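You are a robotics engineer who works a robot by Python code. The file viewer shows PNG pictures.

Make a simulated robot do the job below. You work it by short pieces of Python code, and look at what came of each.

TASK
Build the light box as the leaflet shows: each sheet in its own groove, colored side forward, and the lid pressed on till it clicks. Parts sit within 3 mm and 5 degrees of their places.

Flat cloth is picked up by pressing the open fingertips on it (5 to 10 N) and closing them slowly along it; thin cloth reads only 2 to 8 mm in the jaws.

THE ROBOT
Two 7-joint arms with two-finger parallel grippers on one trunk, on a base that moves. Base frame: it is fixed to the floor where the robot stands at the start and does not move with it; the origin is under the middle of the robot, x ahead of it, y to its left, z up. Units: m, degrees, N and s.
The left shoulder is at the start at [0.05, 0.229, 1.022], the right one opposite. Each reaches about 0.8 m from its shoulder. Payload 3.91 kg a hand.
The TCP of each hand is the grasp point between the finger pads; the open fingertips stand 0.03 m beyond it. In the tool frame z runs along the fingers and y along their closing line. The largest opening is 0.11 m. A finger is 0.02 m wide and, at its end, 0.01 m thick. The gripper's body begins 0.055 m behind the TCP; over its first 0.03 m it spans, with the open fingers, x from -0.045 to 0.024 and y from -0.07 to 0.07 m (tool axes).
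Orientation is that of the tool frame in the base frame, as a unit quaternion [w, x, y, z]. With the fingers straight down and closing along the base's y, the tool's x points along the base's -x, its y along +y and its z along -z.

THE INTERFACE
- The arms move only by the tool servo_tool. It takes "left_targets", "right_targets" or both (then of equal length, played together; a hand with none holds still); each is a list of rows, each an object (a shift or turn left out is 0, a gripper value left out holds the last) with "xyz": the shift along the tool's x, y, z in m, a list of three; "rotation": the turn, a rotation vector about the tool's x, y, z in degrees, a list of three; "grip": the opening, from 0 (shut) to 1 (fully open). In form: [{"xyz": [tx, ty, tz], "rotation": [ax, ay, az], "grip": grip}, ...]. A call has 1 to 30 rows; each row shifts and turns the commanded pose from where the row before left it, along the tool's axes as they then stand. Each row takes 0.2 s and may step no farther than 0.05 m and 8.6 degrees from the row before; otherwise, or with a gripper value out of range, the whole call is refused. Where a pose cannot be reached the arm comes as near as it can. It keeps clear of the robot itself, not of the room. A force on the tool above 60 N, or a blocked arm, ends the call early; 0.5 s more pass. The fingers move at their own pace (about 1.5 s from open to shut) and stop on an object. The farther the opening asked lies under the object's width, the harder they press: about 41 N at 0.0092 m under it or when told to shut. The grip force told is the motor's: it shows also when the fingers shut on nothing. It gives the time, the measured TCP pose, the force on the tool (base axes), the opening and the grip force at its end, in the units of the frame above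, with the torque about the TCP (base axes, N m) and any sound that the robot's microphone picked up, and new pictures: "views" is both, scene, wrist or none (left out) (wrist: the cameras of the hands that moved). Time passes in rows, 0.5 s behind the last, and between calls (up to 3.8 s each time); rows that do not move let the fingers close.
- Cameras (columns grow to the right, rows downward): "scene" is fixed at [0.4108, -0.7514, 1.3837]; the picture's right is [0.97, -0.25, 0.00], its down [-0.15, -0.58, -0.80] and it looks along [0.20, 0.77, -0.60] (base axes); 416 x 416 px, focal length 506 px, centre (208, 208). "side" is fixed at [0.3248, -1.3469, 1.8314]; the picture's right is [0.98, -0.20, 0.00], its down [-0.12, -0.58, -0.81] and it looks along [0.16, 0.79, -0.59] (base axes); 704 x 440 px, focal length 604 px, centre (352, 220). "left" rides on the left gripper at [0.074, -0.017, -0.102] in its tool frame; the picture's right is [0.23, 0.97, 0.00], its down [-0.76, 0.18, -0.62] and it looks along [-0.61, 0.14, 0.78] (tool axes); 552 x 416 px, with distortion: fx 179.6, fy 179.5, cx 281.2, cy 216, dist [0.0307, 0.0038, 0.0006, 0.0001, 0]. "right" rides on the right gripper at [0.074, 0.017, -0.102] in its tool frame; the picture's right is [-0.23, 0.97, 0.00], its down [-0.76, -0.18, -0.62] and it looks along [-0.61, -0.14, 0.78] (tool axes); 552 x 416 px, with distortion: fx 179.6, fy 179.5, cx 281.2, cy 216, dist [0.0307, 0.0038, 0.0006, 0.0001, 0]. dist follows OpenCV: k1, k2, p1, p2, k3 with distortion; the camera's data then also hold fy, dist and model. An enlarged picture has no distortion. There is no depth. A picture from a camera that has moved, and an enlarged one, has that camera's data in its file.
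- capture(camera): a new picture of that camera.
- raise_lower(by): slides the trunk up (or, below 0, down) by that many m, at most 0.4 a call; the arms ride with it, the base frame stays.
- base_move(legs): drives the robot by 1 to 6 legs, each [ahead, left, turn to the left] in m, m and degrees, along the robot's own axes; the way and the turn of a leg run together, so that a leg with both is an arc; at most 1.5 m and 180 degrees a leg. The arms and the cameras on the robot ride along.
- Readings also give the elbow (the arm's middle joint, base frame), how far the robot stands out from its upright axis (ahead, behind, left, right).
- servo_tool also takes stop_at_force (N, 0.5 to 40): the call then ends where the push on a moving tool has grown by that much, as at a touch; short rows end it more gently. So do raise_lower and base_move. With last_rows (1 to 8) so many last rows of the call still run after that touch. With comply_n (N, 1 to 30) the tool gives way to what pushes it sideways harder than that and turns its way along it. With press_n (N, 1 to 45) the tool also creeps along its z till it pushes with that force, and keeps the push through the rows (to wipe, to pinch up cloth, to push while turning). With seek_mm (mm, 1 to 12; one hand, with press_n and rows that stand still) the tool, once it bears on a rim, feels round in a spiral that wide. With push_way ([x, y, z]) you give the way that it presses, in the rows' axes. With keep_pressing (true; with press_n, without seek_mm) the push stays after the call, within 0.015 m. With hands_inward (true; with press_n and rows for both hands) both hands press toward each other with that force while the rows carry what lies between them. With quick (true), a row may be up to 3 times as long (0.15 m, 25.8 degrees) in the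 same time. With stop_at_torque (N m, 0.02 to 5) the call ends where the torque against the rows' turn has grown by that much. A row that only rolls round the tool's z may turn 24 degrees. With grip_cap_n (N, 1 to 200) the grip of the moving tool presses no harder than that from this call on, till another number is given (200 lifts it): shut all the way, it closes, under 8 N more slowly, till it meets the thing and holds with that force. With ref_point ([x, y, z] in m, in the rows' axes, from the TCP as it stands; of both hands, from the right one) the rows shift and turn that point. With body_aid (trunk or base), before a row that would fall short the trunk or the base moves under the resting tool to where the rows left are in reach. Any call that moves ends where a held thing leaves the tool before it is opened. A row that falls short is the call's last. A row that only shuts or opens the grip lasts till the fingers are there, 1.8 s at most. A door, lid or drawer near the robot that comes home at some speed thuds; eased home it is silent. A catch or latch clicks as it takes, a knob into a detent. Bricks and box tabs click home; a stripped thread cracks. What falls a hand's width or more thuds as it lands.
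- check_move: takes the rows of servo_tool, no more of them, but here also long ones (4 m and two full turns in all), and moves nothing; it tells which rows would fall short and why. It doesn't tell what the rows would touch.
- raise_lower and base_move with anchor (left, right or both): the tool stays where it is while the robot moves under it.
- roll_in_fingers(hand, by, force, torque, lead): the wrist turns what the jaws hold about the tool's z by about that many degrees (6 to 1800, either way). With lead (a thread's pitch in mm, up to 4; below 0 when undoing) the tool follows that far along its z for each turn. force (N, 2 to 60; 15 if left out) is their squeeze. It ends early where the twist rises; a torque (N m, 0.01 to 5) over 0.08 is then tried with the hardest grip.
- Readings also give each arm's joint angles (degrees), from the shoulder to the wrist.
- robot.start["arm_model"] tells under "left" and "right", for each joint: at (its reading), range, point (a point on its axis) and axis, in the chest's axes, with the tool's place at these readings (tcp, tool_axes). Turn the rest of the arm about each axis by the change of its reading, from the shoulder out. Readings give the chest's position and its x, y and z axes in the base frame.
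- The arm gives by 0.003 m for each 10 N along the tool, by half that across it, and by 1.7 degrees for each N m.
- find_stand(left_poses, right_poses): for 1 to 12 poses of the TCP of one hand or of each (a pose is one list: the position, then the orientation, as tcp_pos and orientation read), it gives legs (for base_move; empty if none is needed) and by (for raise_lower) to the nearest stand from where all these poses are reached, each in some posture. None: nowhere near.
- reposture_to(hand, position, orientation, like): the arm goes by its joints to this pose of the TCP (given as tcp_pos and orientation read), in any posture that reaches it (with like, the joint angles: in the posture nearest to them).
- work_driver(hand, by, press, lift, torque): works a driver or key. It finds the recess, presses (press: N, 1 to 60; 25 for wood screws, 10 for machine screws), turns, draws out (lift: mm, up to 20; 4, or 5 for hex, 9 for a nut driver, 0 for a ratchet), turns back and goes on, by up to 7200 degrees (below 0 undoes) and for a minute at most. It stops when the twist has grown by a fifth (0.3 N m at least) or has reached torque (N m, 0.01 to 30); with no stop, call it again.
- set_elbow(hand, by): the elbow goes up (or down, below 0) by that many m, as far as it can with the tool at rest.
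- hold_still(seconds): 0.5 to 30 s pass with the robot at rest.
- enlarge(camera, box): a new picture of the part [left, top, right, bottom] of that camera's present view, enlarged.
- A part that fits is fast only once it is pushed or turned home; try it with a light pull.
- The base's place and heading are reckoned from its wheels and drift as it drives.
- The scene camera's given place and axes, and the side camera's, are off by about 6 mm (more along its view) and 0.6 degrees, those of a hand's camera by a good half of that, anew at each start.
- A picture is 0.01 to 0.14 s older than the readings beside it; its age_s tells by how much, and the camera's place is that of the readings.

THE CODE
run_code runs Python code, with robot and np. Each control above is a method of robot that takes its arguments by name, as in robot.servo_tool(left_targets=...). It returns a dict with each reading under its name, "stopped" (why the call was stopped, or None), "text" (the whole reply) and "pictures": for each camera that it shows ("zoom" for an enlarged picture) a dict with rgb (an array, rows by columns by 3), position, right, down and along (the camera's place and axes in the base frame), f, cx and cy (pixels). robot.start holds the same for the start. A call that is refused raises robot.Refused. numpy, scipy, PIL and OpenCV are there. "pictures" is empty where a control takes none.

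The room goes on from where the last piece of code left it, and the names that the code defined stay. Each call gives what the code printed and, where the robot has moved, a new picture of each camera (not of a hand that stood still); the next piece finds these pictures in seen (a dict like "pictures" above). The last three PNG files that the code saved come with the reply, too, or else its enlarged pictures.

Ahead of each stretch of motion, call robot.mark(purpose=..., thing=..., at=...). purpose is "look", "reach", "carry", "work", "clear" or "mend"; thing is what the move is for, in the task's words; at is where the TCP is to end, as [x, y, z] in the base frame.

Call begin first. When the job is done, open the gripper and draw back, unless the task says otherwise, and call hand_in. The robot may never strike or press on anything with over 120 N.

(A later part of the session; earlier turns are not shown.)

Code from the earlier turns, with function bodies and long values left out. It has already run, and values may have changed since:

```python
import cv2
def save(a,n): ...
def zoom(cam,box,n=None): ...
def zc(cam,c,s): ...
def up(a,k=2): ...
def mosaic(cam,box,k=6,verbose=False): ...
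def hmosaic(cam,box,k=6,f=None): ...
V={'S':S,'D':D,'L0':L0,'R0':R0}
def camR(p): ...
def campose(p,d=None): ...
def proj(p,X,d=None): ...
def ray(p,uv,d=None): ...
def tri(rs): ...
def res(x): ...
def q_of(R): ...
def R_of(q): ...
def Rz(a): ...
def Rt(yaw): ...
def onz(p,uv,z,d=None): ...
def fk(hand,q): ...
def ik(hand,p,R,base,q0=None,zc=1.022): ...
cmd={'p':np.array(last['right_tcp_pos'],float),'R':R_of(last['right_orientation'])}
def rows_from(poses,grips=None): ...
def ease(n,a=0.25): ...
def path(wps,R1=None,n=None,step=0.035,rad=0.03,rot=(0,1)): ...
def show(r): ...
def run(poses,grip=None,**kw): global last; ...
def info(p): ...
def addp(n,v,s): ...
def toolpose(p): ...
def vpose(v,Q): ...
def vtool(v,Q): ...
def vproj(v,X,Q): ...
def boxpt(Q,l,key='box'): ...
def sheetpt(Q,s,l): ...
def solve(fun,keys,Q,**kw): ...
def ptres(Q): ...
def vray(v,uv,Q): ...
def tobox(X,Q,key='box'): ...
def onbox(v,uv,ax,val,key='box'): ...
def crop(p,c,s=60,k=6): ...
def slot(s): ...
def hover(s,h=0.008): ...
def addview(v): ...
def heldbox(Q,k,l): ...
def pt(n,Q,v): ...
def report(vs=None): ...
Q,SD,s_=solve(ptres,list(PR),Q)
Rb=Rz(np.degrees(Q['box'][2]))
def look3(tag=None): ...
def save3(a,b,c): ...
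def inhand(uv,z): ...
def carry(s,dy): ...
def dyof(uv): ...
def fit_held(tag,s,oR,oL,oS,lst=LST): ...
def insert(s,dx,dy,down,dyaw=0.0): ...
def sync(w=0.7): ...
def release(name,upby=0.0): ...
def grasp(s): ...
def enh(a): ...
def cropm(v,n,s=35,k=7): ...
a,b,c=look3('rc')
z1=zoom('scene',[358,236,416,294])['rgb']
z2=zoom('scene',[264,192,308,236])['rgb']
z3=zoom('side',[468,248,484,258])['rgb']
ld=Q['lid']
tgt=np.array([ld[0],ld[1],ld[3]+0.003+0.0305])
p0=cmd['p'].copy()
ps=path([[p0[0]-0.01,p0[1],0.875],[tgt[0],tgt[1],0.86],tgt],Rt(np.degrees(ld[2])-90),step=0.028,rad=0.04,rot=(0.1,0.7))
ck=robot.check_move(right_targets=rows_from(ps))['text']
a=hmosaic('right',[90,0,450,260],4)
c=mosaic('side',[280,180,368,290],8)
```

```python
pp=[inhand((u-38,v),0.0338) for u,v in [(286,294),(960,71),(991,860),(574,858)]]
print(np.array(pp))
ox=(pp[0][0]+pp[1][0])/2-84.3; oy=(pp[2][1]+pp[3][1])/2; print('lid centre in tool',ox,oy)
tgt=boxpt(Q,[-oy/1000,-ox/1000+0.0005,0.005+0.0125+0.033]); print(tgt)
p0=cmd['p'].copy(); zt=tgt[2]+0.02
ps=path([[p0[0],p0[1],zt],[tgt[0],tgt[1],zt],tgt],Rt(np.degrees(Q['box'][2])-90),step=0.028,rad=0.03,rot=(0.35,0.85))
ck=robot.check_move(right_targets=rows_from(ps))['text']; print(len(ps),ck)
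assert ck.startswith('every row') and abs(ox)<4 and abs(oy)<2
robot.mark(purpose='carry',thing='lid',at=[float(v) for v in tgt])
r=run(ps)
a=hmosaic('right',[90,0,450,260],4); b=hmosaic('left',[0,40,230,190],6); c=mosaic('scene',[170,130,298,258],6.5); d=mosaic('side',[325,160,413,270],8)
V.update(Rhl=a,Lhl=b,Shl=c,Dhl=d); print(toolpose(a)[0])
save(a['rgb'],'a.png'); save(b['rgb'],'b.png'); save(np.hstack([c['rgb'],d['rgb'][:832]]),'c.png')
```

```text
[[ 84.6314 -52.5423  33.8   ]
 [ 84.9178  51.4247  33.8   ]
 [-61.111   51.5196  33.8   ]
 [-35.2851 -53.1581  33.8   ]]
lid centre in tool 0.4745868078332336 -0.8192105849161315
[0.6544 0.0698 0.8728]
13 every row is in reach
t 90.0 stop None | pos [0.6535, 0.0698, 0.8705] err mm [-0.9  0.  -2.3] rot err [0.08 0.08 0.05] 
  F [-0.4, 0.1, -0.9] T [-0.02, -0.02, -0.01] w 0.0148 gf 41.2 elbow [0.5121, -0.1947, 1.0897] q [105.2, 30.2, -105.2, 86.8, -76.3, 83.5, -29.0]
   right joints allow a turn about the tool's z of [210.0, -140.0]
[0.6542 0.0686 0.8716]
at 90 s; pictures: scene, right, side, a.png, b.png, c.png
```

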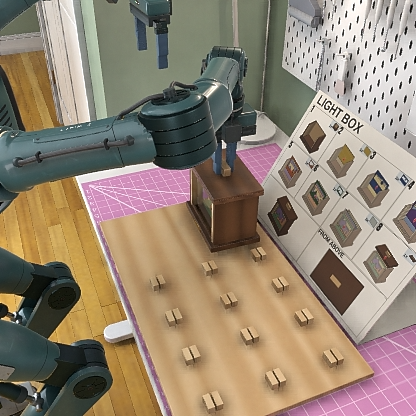

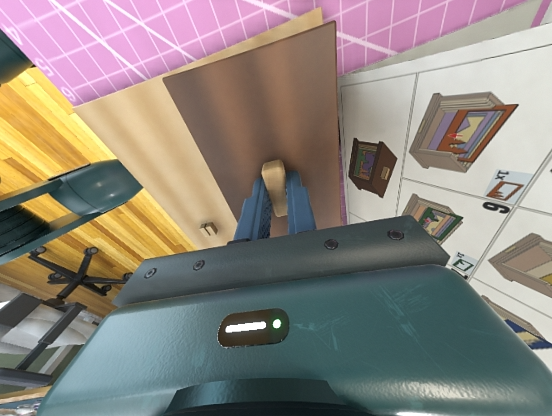

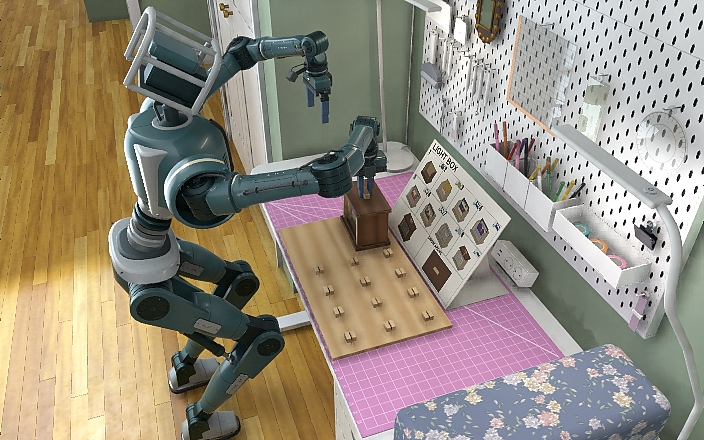

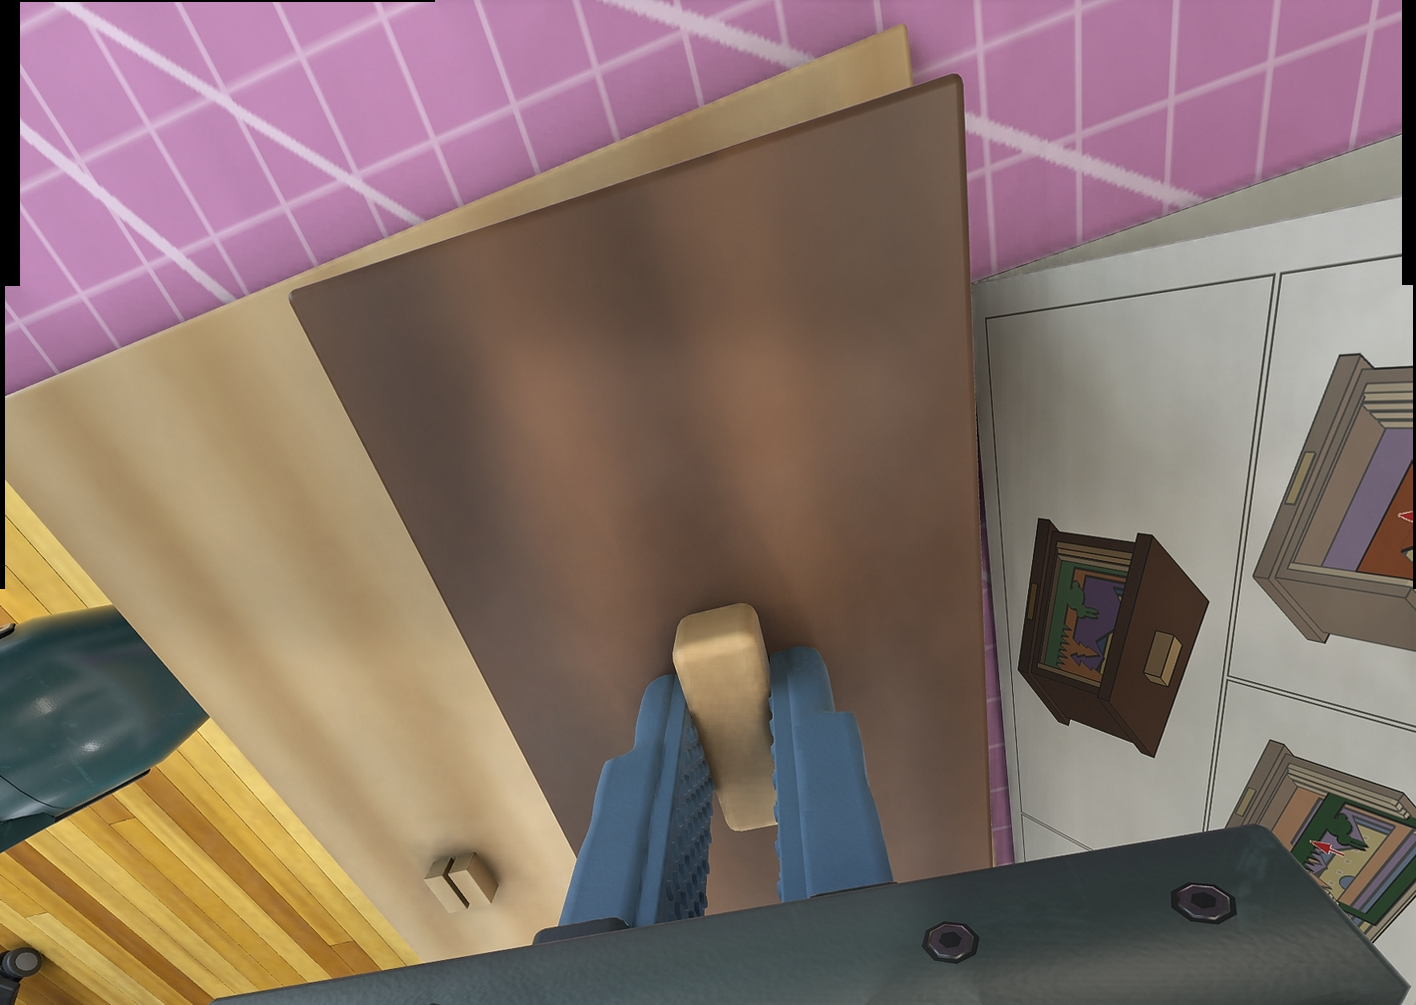

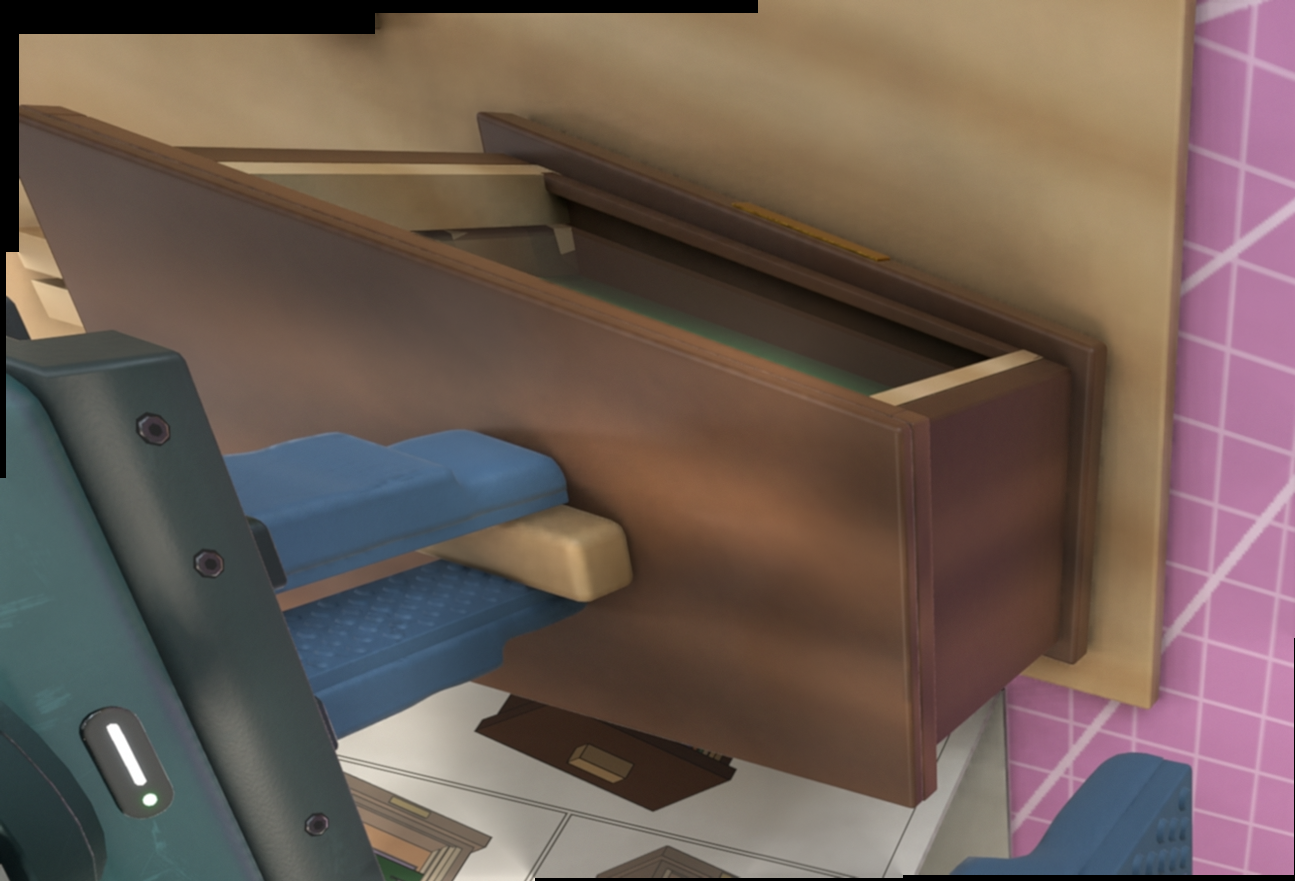

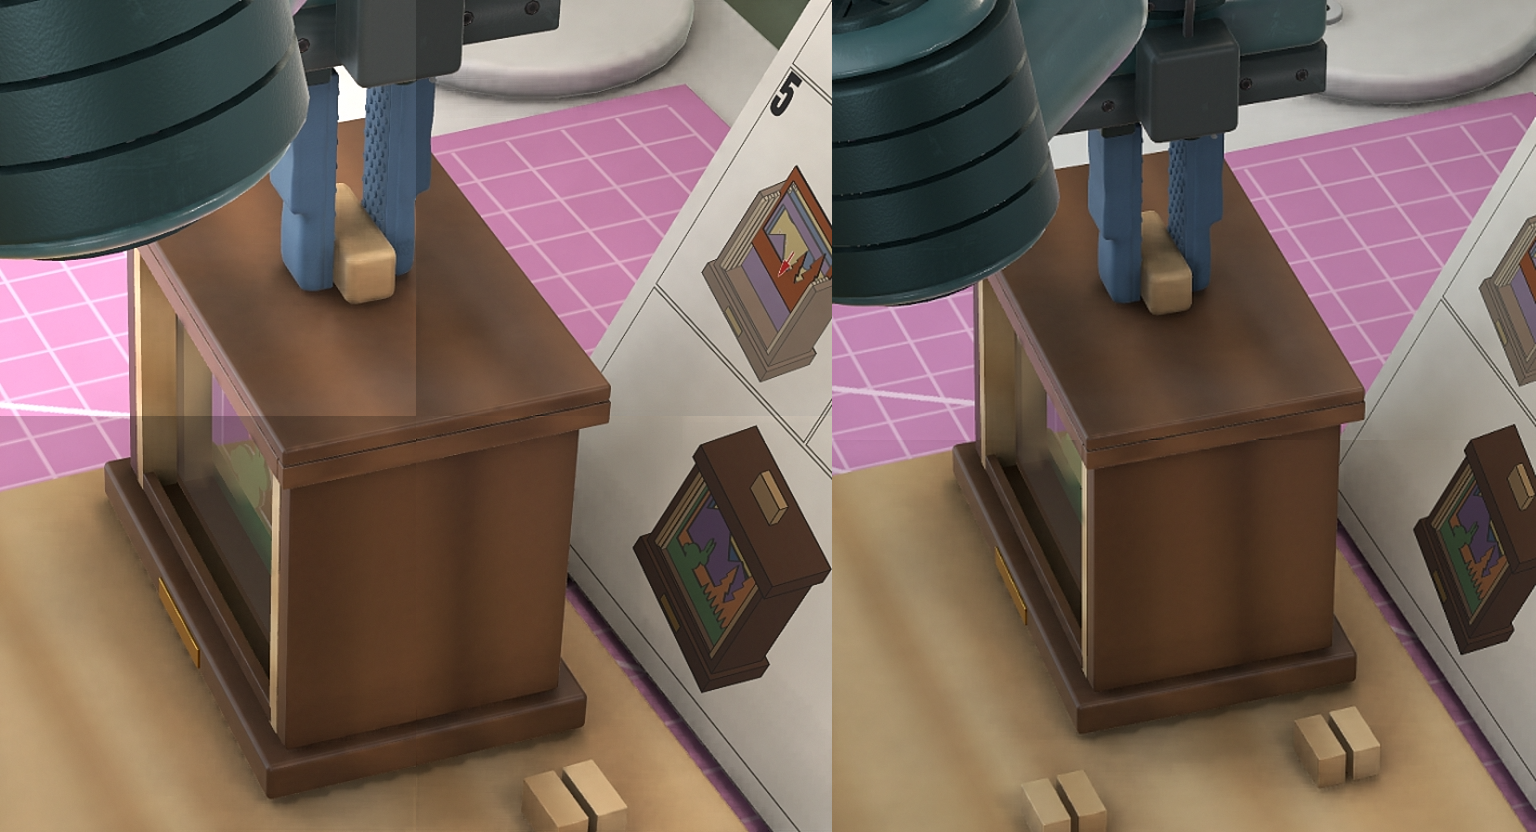

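```python
def asLhc(tag):
    b=V['L'+tag]
    for k in ('position','right','down','along'): b[k]=V['Lhc'][k]
    Q['nL'+tag]=Q['nLhc']
asLhc('hl')
addp('ldim',[0.169,0.1025,0.012],[.002,.002,.001])
def lidpt(n,q,k):
    W,Dp,H=q['ldim']; l=[Dp/2*(1 if n[0]=='B' else -1),W/2*(1 if n[1]=='L' else -1),H if n[2]=='t' else 0]
    return boxpt(q,heldbox(q,k,l))
addp('hl0',list(tobox([ld[0],ld[1],ld[3]-0.012],Q))+[0,0,ld[2]-Q['box'][2]],[.002,.002,.001,.002,.002,.01])
o0={'S':dict(FRb=(206,799.2),BRb=(523,702.2),FLt=(33,445),BLt=(320,369)),'D':dict(FRb=(279,670),BRb=(546,600),FLt=(131,378),BLt=(383,316)),'R1':dict(FLt=(1050,160),BLt=(1057,437),BRt=(710,514),FRt=(648,266)),'R2':dict(FRt=(70,370),BRb=(348,266)),'L4':dict(BLb=(1102,187),BLt=(1087,186))}
def fit_lid(tag,o):
    addp('h'+tag,[0,0,0,0,0,0],[.01]*3+[.02]*3)
    def f(q):
        return np.concatenate([((vproj(v,[lidpt(n,q,k) for n in oo],q)-np.array(list(oo.values())))/np.array([[1.0 if n[2]=='b' else 2.0] for n in oo])).ravel() for k,o_ in (('l0',o0),(tag,o)) for v,oo in o_.items()])
    q,sd,ss=solve(f,['ldim','hl0','h'+tag],Q); Q.update(q); h=Q['h'+tag]
    print('dim',Q['ldim']*1000,'pos',h[:3]*1000,'rot',np.degrees(h[3:]),'sd',sd['h'+tag][:3]*1000,'res',f(Q).round(1))
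    return h
h=fit_lid('hl',{'Shl':dict(FRb=(283,489),BRb=(609,422),FRt=(283,452),BRt=(611,386)),'Dhl':dict(FRb=(256,470),BRb=(532,419),FRt=(256,440),BRt=(533,390)),'Lhl':dict(FLb=(930,418),BLb=(937,790),FRb=(62,107),FLt=(903,428),BLt=(914,808))})
def cropl(v,n,k,s=35,kk=7):
    u=vproj(v,lidpt(n,Q,k),Q); a=enh(crop(V[v],u,s,kk)).copy(); cv2.circle(a,(s*kk,s*kk),3,(255,0,0),-1); return a
save(np.vstack([np.hstack([cropl('Shl','FRb','hl'),cropl('Shl','BRb','hl'),cropl('Dhl','BRb','hl')]),np.hstack([cropl('Lhl','FLb','hl'),cropl('Lhl','BLb','hl'),cropl('Lhl','FRb','hl')])]),'a.png')
print('plinth',[onbox(v,uv,2,-0.1035).round(1) for v,uv in [('Lhl',(476,114)),('Lhl',(1106,345)),('Shl',(266,768)),('Shl',(586,697)),('Shl',(104,464)),('Rhb',(746,202)),('Rhb',(465,291))]])
```

```text
dim [168.6139 102.7085  12.7346] pos [0.9665 0.0525 3.9966] rot [-0.1114 -0.1403  0.0738] sd [0.1501 0.2003 0.3017] res [ 0.8  0.2 -0.5 -0.4 -0.9  0.4  0.2  0.  -1.2  0.  -0.9 -0.6 -0.6 -0.3 -0.1 -0.   0.2 -0.3  0.1  0.3  0.4  0.7 -0.3 -0.3 -0.2  0.7  1.6  0.5  0.3  0.2 -0.1
  0.8  0.1  0.4 -0.4 -0.4  0.3  0.8  0.3  0.2 -1.  -0.2 -0.2 -0.2 -0.6  0.2 -0.  -0.2 -0.5  0.7 -0.4 -1.3 -0.1  0.7 -0.   0.2  0.7  0.2]
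plinth [array([ -52.7,  -84.9, -103.5]), array([ -55.7,   88.1, -103.5]), array([ -53.7,  -82.4, -103.5]), array([  53.5,  -83.5, -103.5]), array([ -53.7,   85. , -103.5]), array([  53.9,   84.4, -103.5]), array([ -53.4,   84. , -103.5])]
at 90 s; pictures: a.png
```

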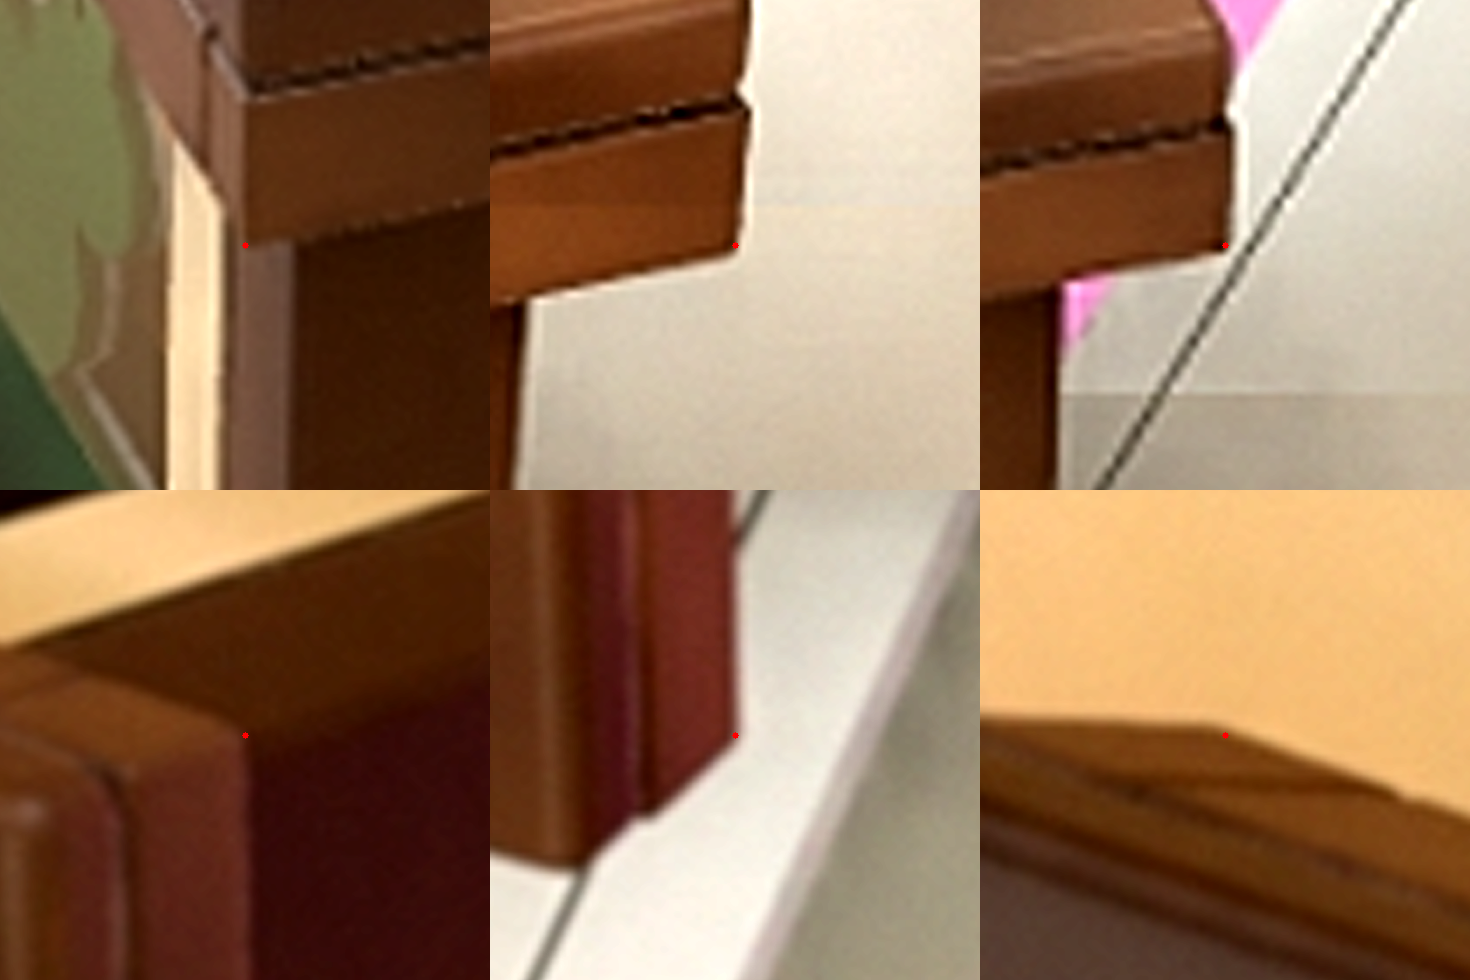

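```python
p0=cmd['p'].copy(); pl0=p0.copy(); d=Rb@np.array([-0.0008,0.0001,0])
zs=[0.001,0.0025,0.0045,0.0065,0.0085,0.010,0.0115,0.013,0.0145]
ps=[(p0+d-[0,0,z],cmd['R']) for z in zs]
robot.mark(purpose='carry',thing='lid',at=[float(v) for v in p0+d-[0,0,0.011]])
r=run(ps,stop_at_force=5); print(r['text'])
def looklid(tag):
    b=hmosaic('left',[0,40,230,190],6); c=mosaic('scene',[170,130,298,258],6.5); d=mosaic('side',[325,160,413,270],8)
    V.update({'L'+tag:b,'S'+tag:c,'D'+tag:d}); asLhc(tag)
    save(b['rgb'],'b.png'); save(np.hstack([c['rgb'],d['rgb'][:832]]),'c.png')
looklid('l1')
```

```text
t 91.7 stop stopped in row 6 (right hand): the force on the tool changed by as much as was asked; the commanded pose now lies on the row's line, as far along as the tool got | pos [0.6536, 0.0683, 0.8669] err mm [0. 0. 0.] rot err [0.08 0.08 0.05] 
  F [-0.2, -0.1, 0.1] T [-0.03, 0.06, 0.0] w 0.0148 gf 40.6 elbow [0.5139, -0.1998, 1.0858] q [104.8, 30.4, -105.3, 86.9, -76.6, 83.2, -29.0]
   right joints allow a turn about the tool's z of [210.0, -140.0]
   stopped in row 6 (right hand) the force on the tool changed by as much as was asked; the commanded pose now lies on the row's line, as far along as the tool got
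time_s: 91.7
left_tcp_pos: [0.5577, 0.3107, 1.023]
left_orientation: [-0.001, -0.105, 0.994, 0.0]
left_wrist_force: [-0.1, -0.3, 0.6]
left_ft_torque: [0.02, -0.01, 0.03]
left_gripper_width: 0.11
left_gripper_force: 0.0
left_joint angles: [110.6, 28.7, -84.2, 86.7, -72.2, 106.2, -118.5]
left_elbow: [0.3549, 0.5145, 1.1215]
right_tcp_pos: [0.6536, 0.0683, 0.8669]
right_orientation: [-0.001, 0.675, 0.738, 0.0]
right_wrist_force: [-0.2, -0.1, 0.1]
right_ft_torque: [-0.03, 0.06, 0.0]
right_gripper_width: 0.0148
right_gripper_force: 40.6
right_joint angles: [104.8, 30.4, -105.3, 86.9, -76.6, 83.2, -29.0]
right_elbow: [0.5139, -0.1998, 1.0858]
right joints allow a turn about the tool's z of: [210.0, -140.0]
trunk travel left (down, up): [-0.242, 0.261]
robot x, y, heading: [0.1256, 0.0994, 12.0]
stands out: [0.569, 0.295, 0.425, 0.438]
chest position: [0.1265, 0.0979, 1.0225]
chest axes: [[0.978, 0.2085, 0.0], [-0.2085, 0.978, 0.0], [0.0, 0.0, 1.0]]
stopped in row 6 (right hand): the force on the tool changed by as much as was asked; the commanded pose now lies on the row's line, as far along as the tool got
at 92 s; pictures: scene, right, side, b.png, c.png
```

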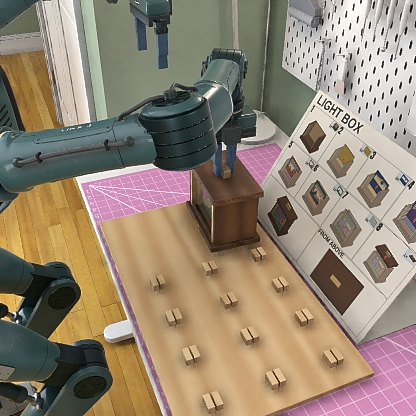

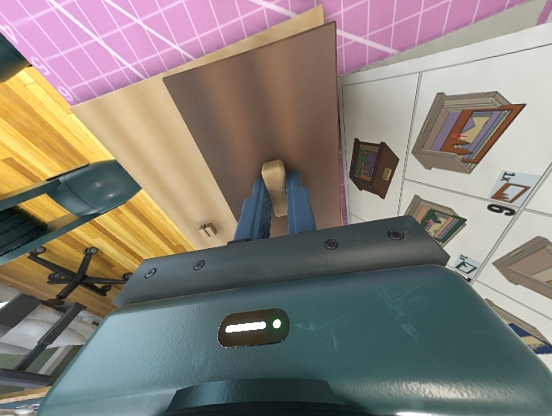

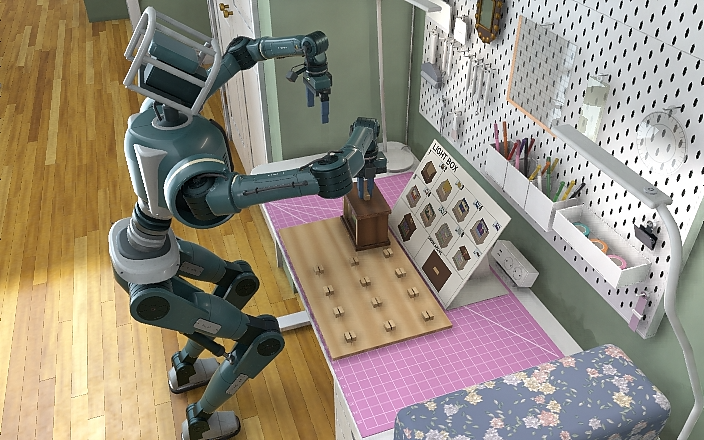

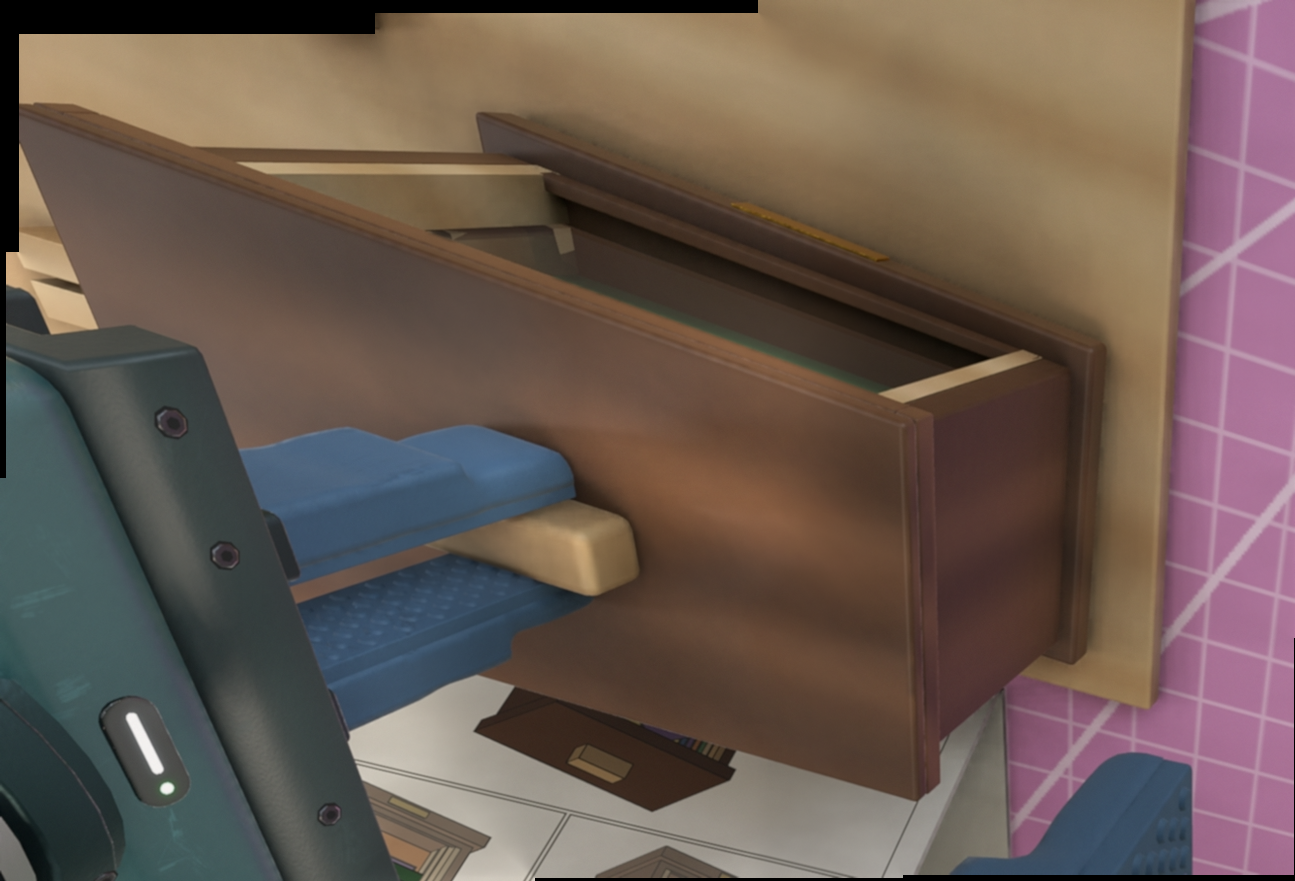

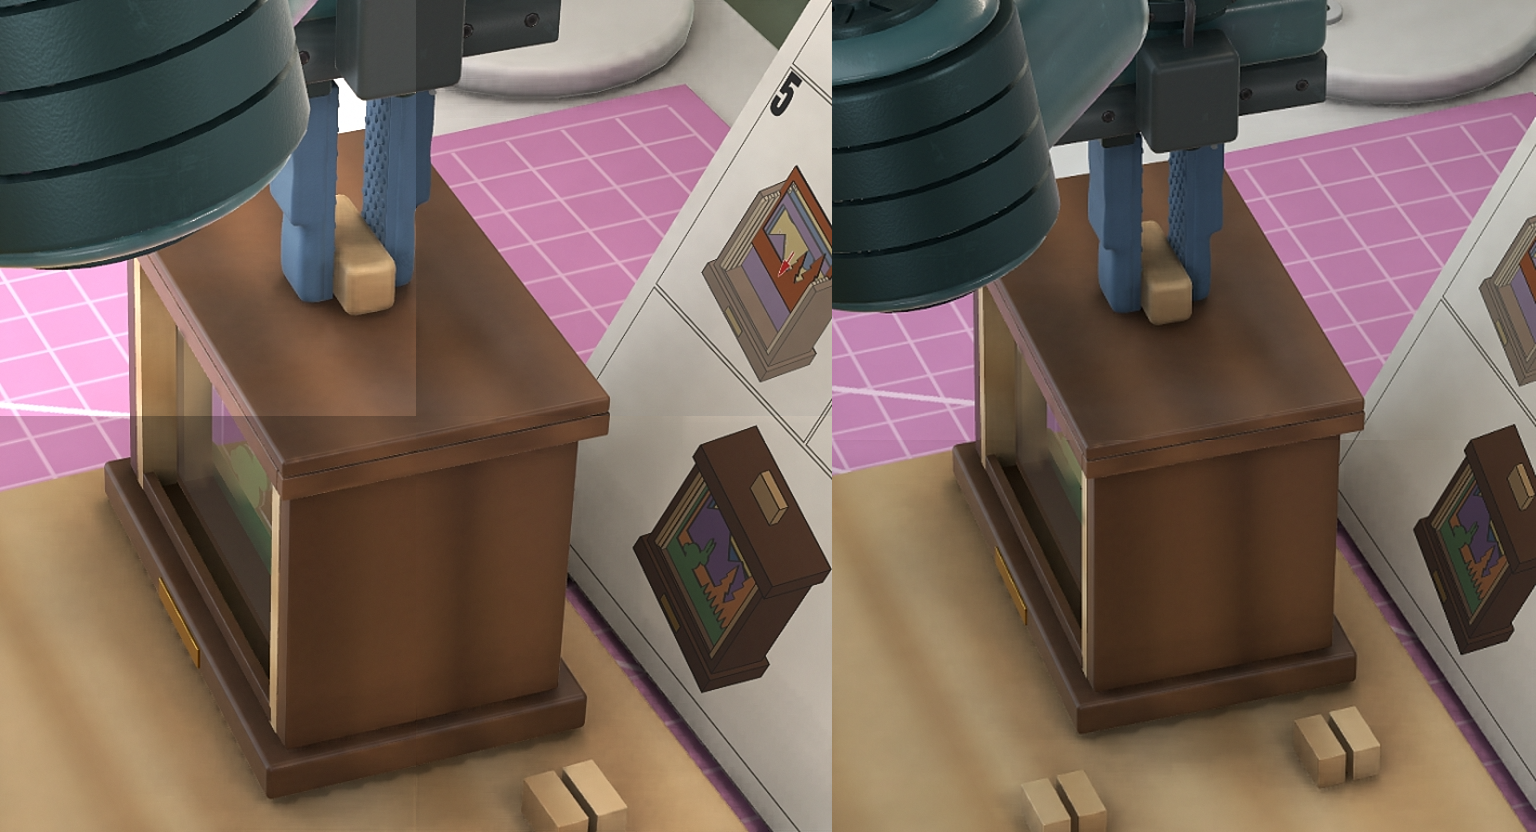

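```python
def track(v0,v1,uv,s=14,m=30):
    g=lambda a: cv2.GaussianBlur(a.astype(np.float32),(0,0),0.8)
    A,B=g(V[v0]['rgb']),g(V[v1]['rgb']); u,v=int(uv[0]),int(uv[1])
    T=A[v-s:v+s,u-s:u+s]; x0=max(0,u-s-m); y0=max(0,v-s-m); W=B[y0:v+s+m,x0:u+s+m]
    c=cv2.matchTemplate(W,T,cv2.TM_CCOEFF_NORMED); j,i=np.unravel_index(c.argmax(),c.shape)
    sub=lambda a,b,c_:0.5*(a-c_)/(a-2*b+c_)
    try: di,dj=sub(*c[j,i-1:i+2]),sub(*c[j-1:j+2,i])
    except Exception: di=dj=0
    return (uv[0]+x0+i+di+s-u,uv[1]+y0+j+dj+s-v),c.max()
for v,pts_ in (('S',[(283,452),(611,386),(609,422),(370,285)]),('D',[(256,440),(533,390),(532,419),(335,298)]),('L',[(915,425),(920,795),(62,112),(600,560)])):
    print(v,[(np.round(np.array(track(v+'hl',v+'l1',p,18)[0])-p,1),round(float(track(v+'hl',v+'l1',p,18)[1]),2)) for p in pts_])
h=fit_lid('l1',{'Sl1':dict(FRb=(282,499),BRb=(608,434),FRt=(282,462),BRt=(610,398)),'Dl1':dict(FRb=(255,478),BRb=(531,429),FRt=(255,448),BRt=(532,400)),'Ll1':dict(FLb=(934,415),BLb=(940,783),FRb=(76,105),FLt=(907,425),BLt=(918,801))})
save(np.vstack([np.hstack([cropl('Sl1','FRb','l1'),cropl('Sl1','BRb','l1'),cropl('Dl1','BRb','l1')]),np.hstack([cropl('Ll1','FLb','l1'),cropl('Ll1','BLb','l1'),cropl('Ll1','FRb','l1')])]),'a.png')
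# skirt thickness from the joint line at the front right corner
print(onbox('Lhl',(62,106),0,-0.0504),onbox('Lhl',(62+(1400-1225)/7,107+(798-735)/7),0,-0.0504))
# true outer faces of the box, from silhouettes
print('front',onbox('L4',(300,149.5),1,-0.078),onbox('S',(454,200),1,0.078),'back',onbox('Shl',(572,520),1,-0.078),onbox('Dhl',(505,520),1,-0.078))
save(np.hstack([crop(V['Rrc'],(530,320),70,5),crop(V['R7'],(670,250),70,5)]),'b.png')
```

```text
S [(array([-0.2, 11.2]), 0.99), (array([-0.8, 11.7]), 0.99), (array([-1. , 11.8]), 1.0), (array([-1.4, 11.8]), 0.99)]
D [(array([-0.2,  9.5]), 0.99), (array([-0.8,  9.1]), 0.96), (array([-0.3, 10.1]), 0.95), (array([-0. ,  9.7]), 0.99)]
L [(array([ 4. , -3.7]), 0.96), (array([ 3.2, -6.8]), 1.0), (array([13.4, -2.1]), 1.0), (array([ 7., -7.]), 1.0)]
dim [168.472  102.6654  12.7845] pos [ 0.7698 -0.53    0.4795] rot [-0.098   0.2073 -0.0625] sd [0.1505 0.1968 0.2953] res [ 0.9  0.2 -0.6 -0.4 -0.8  0.4  0.2  0.1 -1.2  0.  -0.9 -0.6 -0.5 -0.3 -0.   0.   0.1 -0.2  0.   0.3  0.5  0.6 -0.2 -0.2 -0.2  0.5  1.6  0.2  0.1  0.1 -0.3
  0.8  0.2  0.4 -0.8 -0.4  0.4  0.8  0.2  0.2 -0.7 -0.  -0.1 -0.2 -0.3  0.2  0.1 -0.3 -0.5  0.6 -0.  -0.9 -0.1  0.4  0.2  0.2  0.5  0.4]
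[-50.4    -84.8366   3.3948] [-50.4    -80.0923   3.9799]
front [-45.9247 -78.     -38.93  ] [-45.8489  78.     -44.9698] back [ 46.1639 -78.     -35.2744] [ 46.0981 -78.     -43.7282]
at 92 s; pictures: a.png, b.png
```

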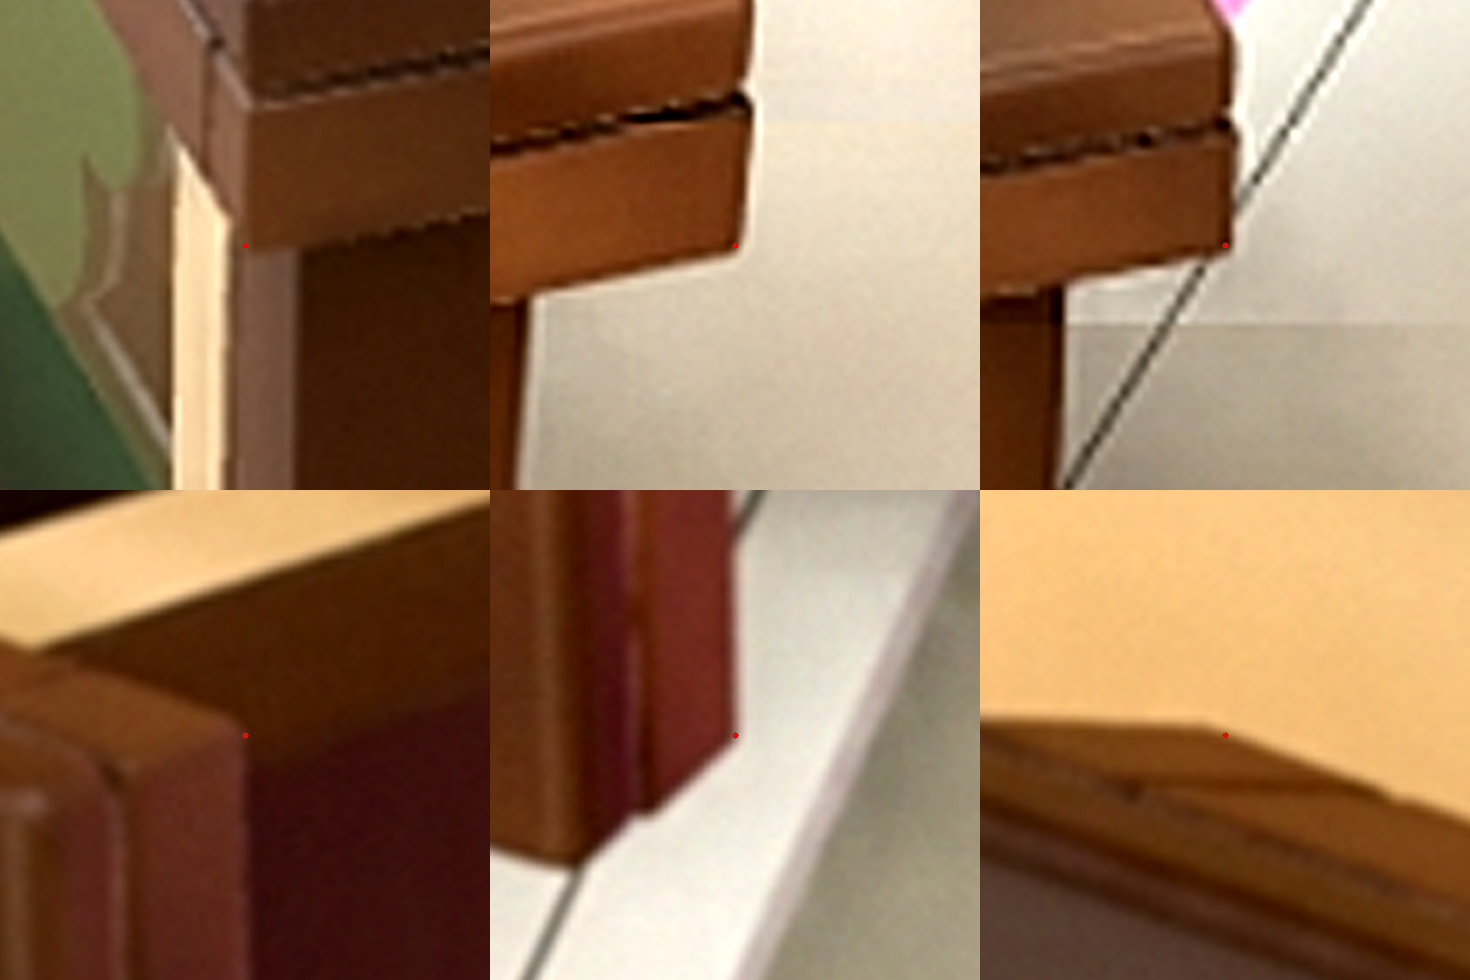

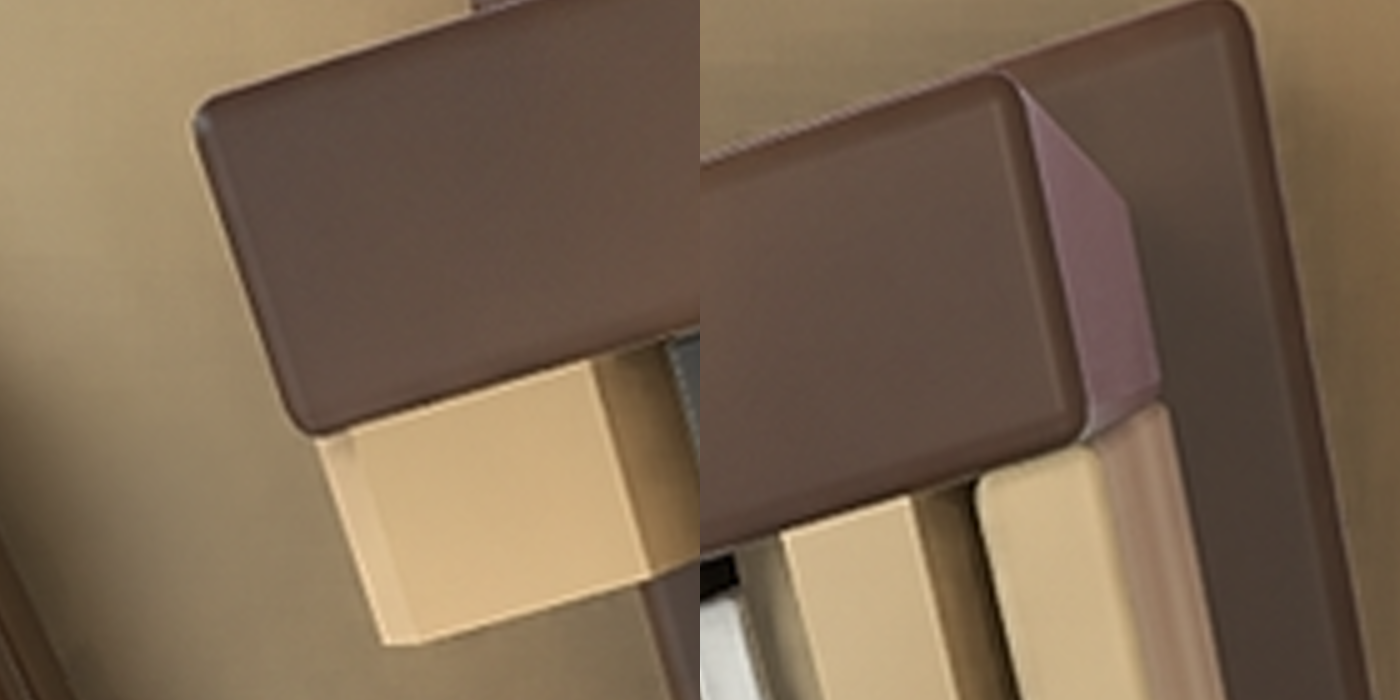

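```python
p0=cmd['p'].copy(); pl1=p0.copy(); d=Rb@np.array([-0.0009,0.0005,0])
zs=[-0.0004,0.0003,0.002,0.004,0.006,0.0075,0.009,0.0105]
ps=[(p0+d-[0,0,z],cmd['R']) for z in zs]
robot.mark(purpose='carry',thing='lid',at=[float(v) for v in p0+d-[0,0,0.0075]])
r=run(ps,stop_at_force=5)
looklid('l2')
def autolid(tag,ref='l1',refobs={'S':dict(FRb=(282,499.5),BRb=(608,434),FRt=(282,462.5),BRt=(610,398)),'D':dict(FRb=(255.5,479),BRb=(531.5,429),FRt=(255.5,449),BRt=(532,400)),'L':dict(FLb=(934,414.5),BLb=(940,783),FRb=(75.5,105),FLt=(907,424.5),BLt=(917.5,801))}):
    anchors={'S':dict(FR=(283,463),BR=(608,415)),'D':dict(FR=(256,449),BR=(531,414)),'L':dict(FL=(919,421),BL=(923,788),FR=(75,110))}
    o={}
    for v,oo in refobs.items():
        o[v+tag]={}
        for n,uv in oo.items():
            an=anchors[v][n[:2]]; t,c=track(v+ref,v+tag,an,18,36)
            if c>0.75: o[v+tag][n]=tuple(np.array(uv)+np.array(t)-an)
            else: print('weak',v,n,c)
    return fit_lid(tag,o)
h=autolid('l2')
```

```text
t 94.0 stop stopped in row 8 (right hand): the force on the tool changed by as much as was asked; the commanded pose now lies on the row's line, as far along as the tool got | pos [0.6531, 0.0698, 0.8597] err mm [0. 0. 0.] rot err [ 0.08 -0.08  0.05] 
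  F [-0.1, 0.6, 0.2] T [-0.03, -0.1, 0.01] w 0.0148 gf 41.0 elbow [0.5161, -0.1965, 1.0845] q [104.2, 30.4, -105.4, 87.4, -77.3, 82.5, -28.5]
   right joints allow a turn about the tool's z of [210.0, -140.0]
   stopped in row 8 (right hand) the force on the tool changed by as much as was asked; the commanded pose now lies on the row's line, as far along as the tool got
dim [168.6421 102.6029  12.8365] pos [ 0.0761  0.1513 -6.1901] rot [-0.2798 -0.0145 -0.1265] sd [0.152  0.2036 0.3103] res [ 1.   0.2 -0.6 -0.3 -0.8  0.3  0.1 -0.1 -1.1  0.  -1.  -0.5 -0.5 -0.4 -0.1 -0.1  0.3 -0.2  0.1  0.3  0.4  0.6 -0.3 -0.2 -0.2  0.7  1.6  0.6  0.4  0.1 -0.1
  0.8  1.  -0.1 -0.2 -0.4  0.7  0.6  0.4  0.2 -1.  -0.4 -0.3  0.  -0.6 -0.   0.2 -0.2 -0.8  0.5 -0.6 -0.9  0.4 -0.2  0.6 -0.1  0.9  0.1]
at 94 s; pictures: scene, right, side, b.png, c.png
```

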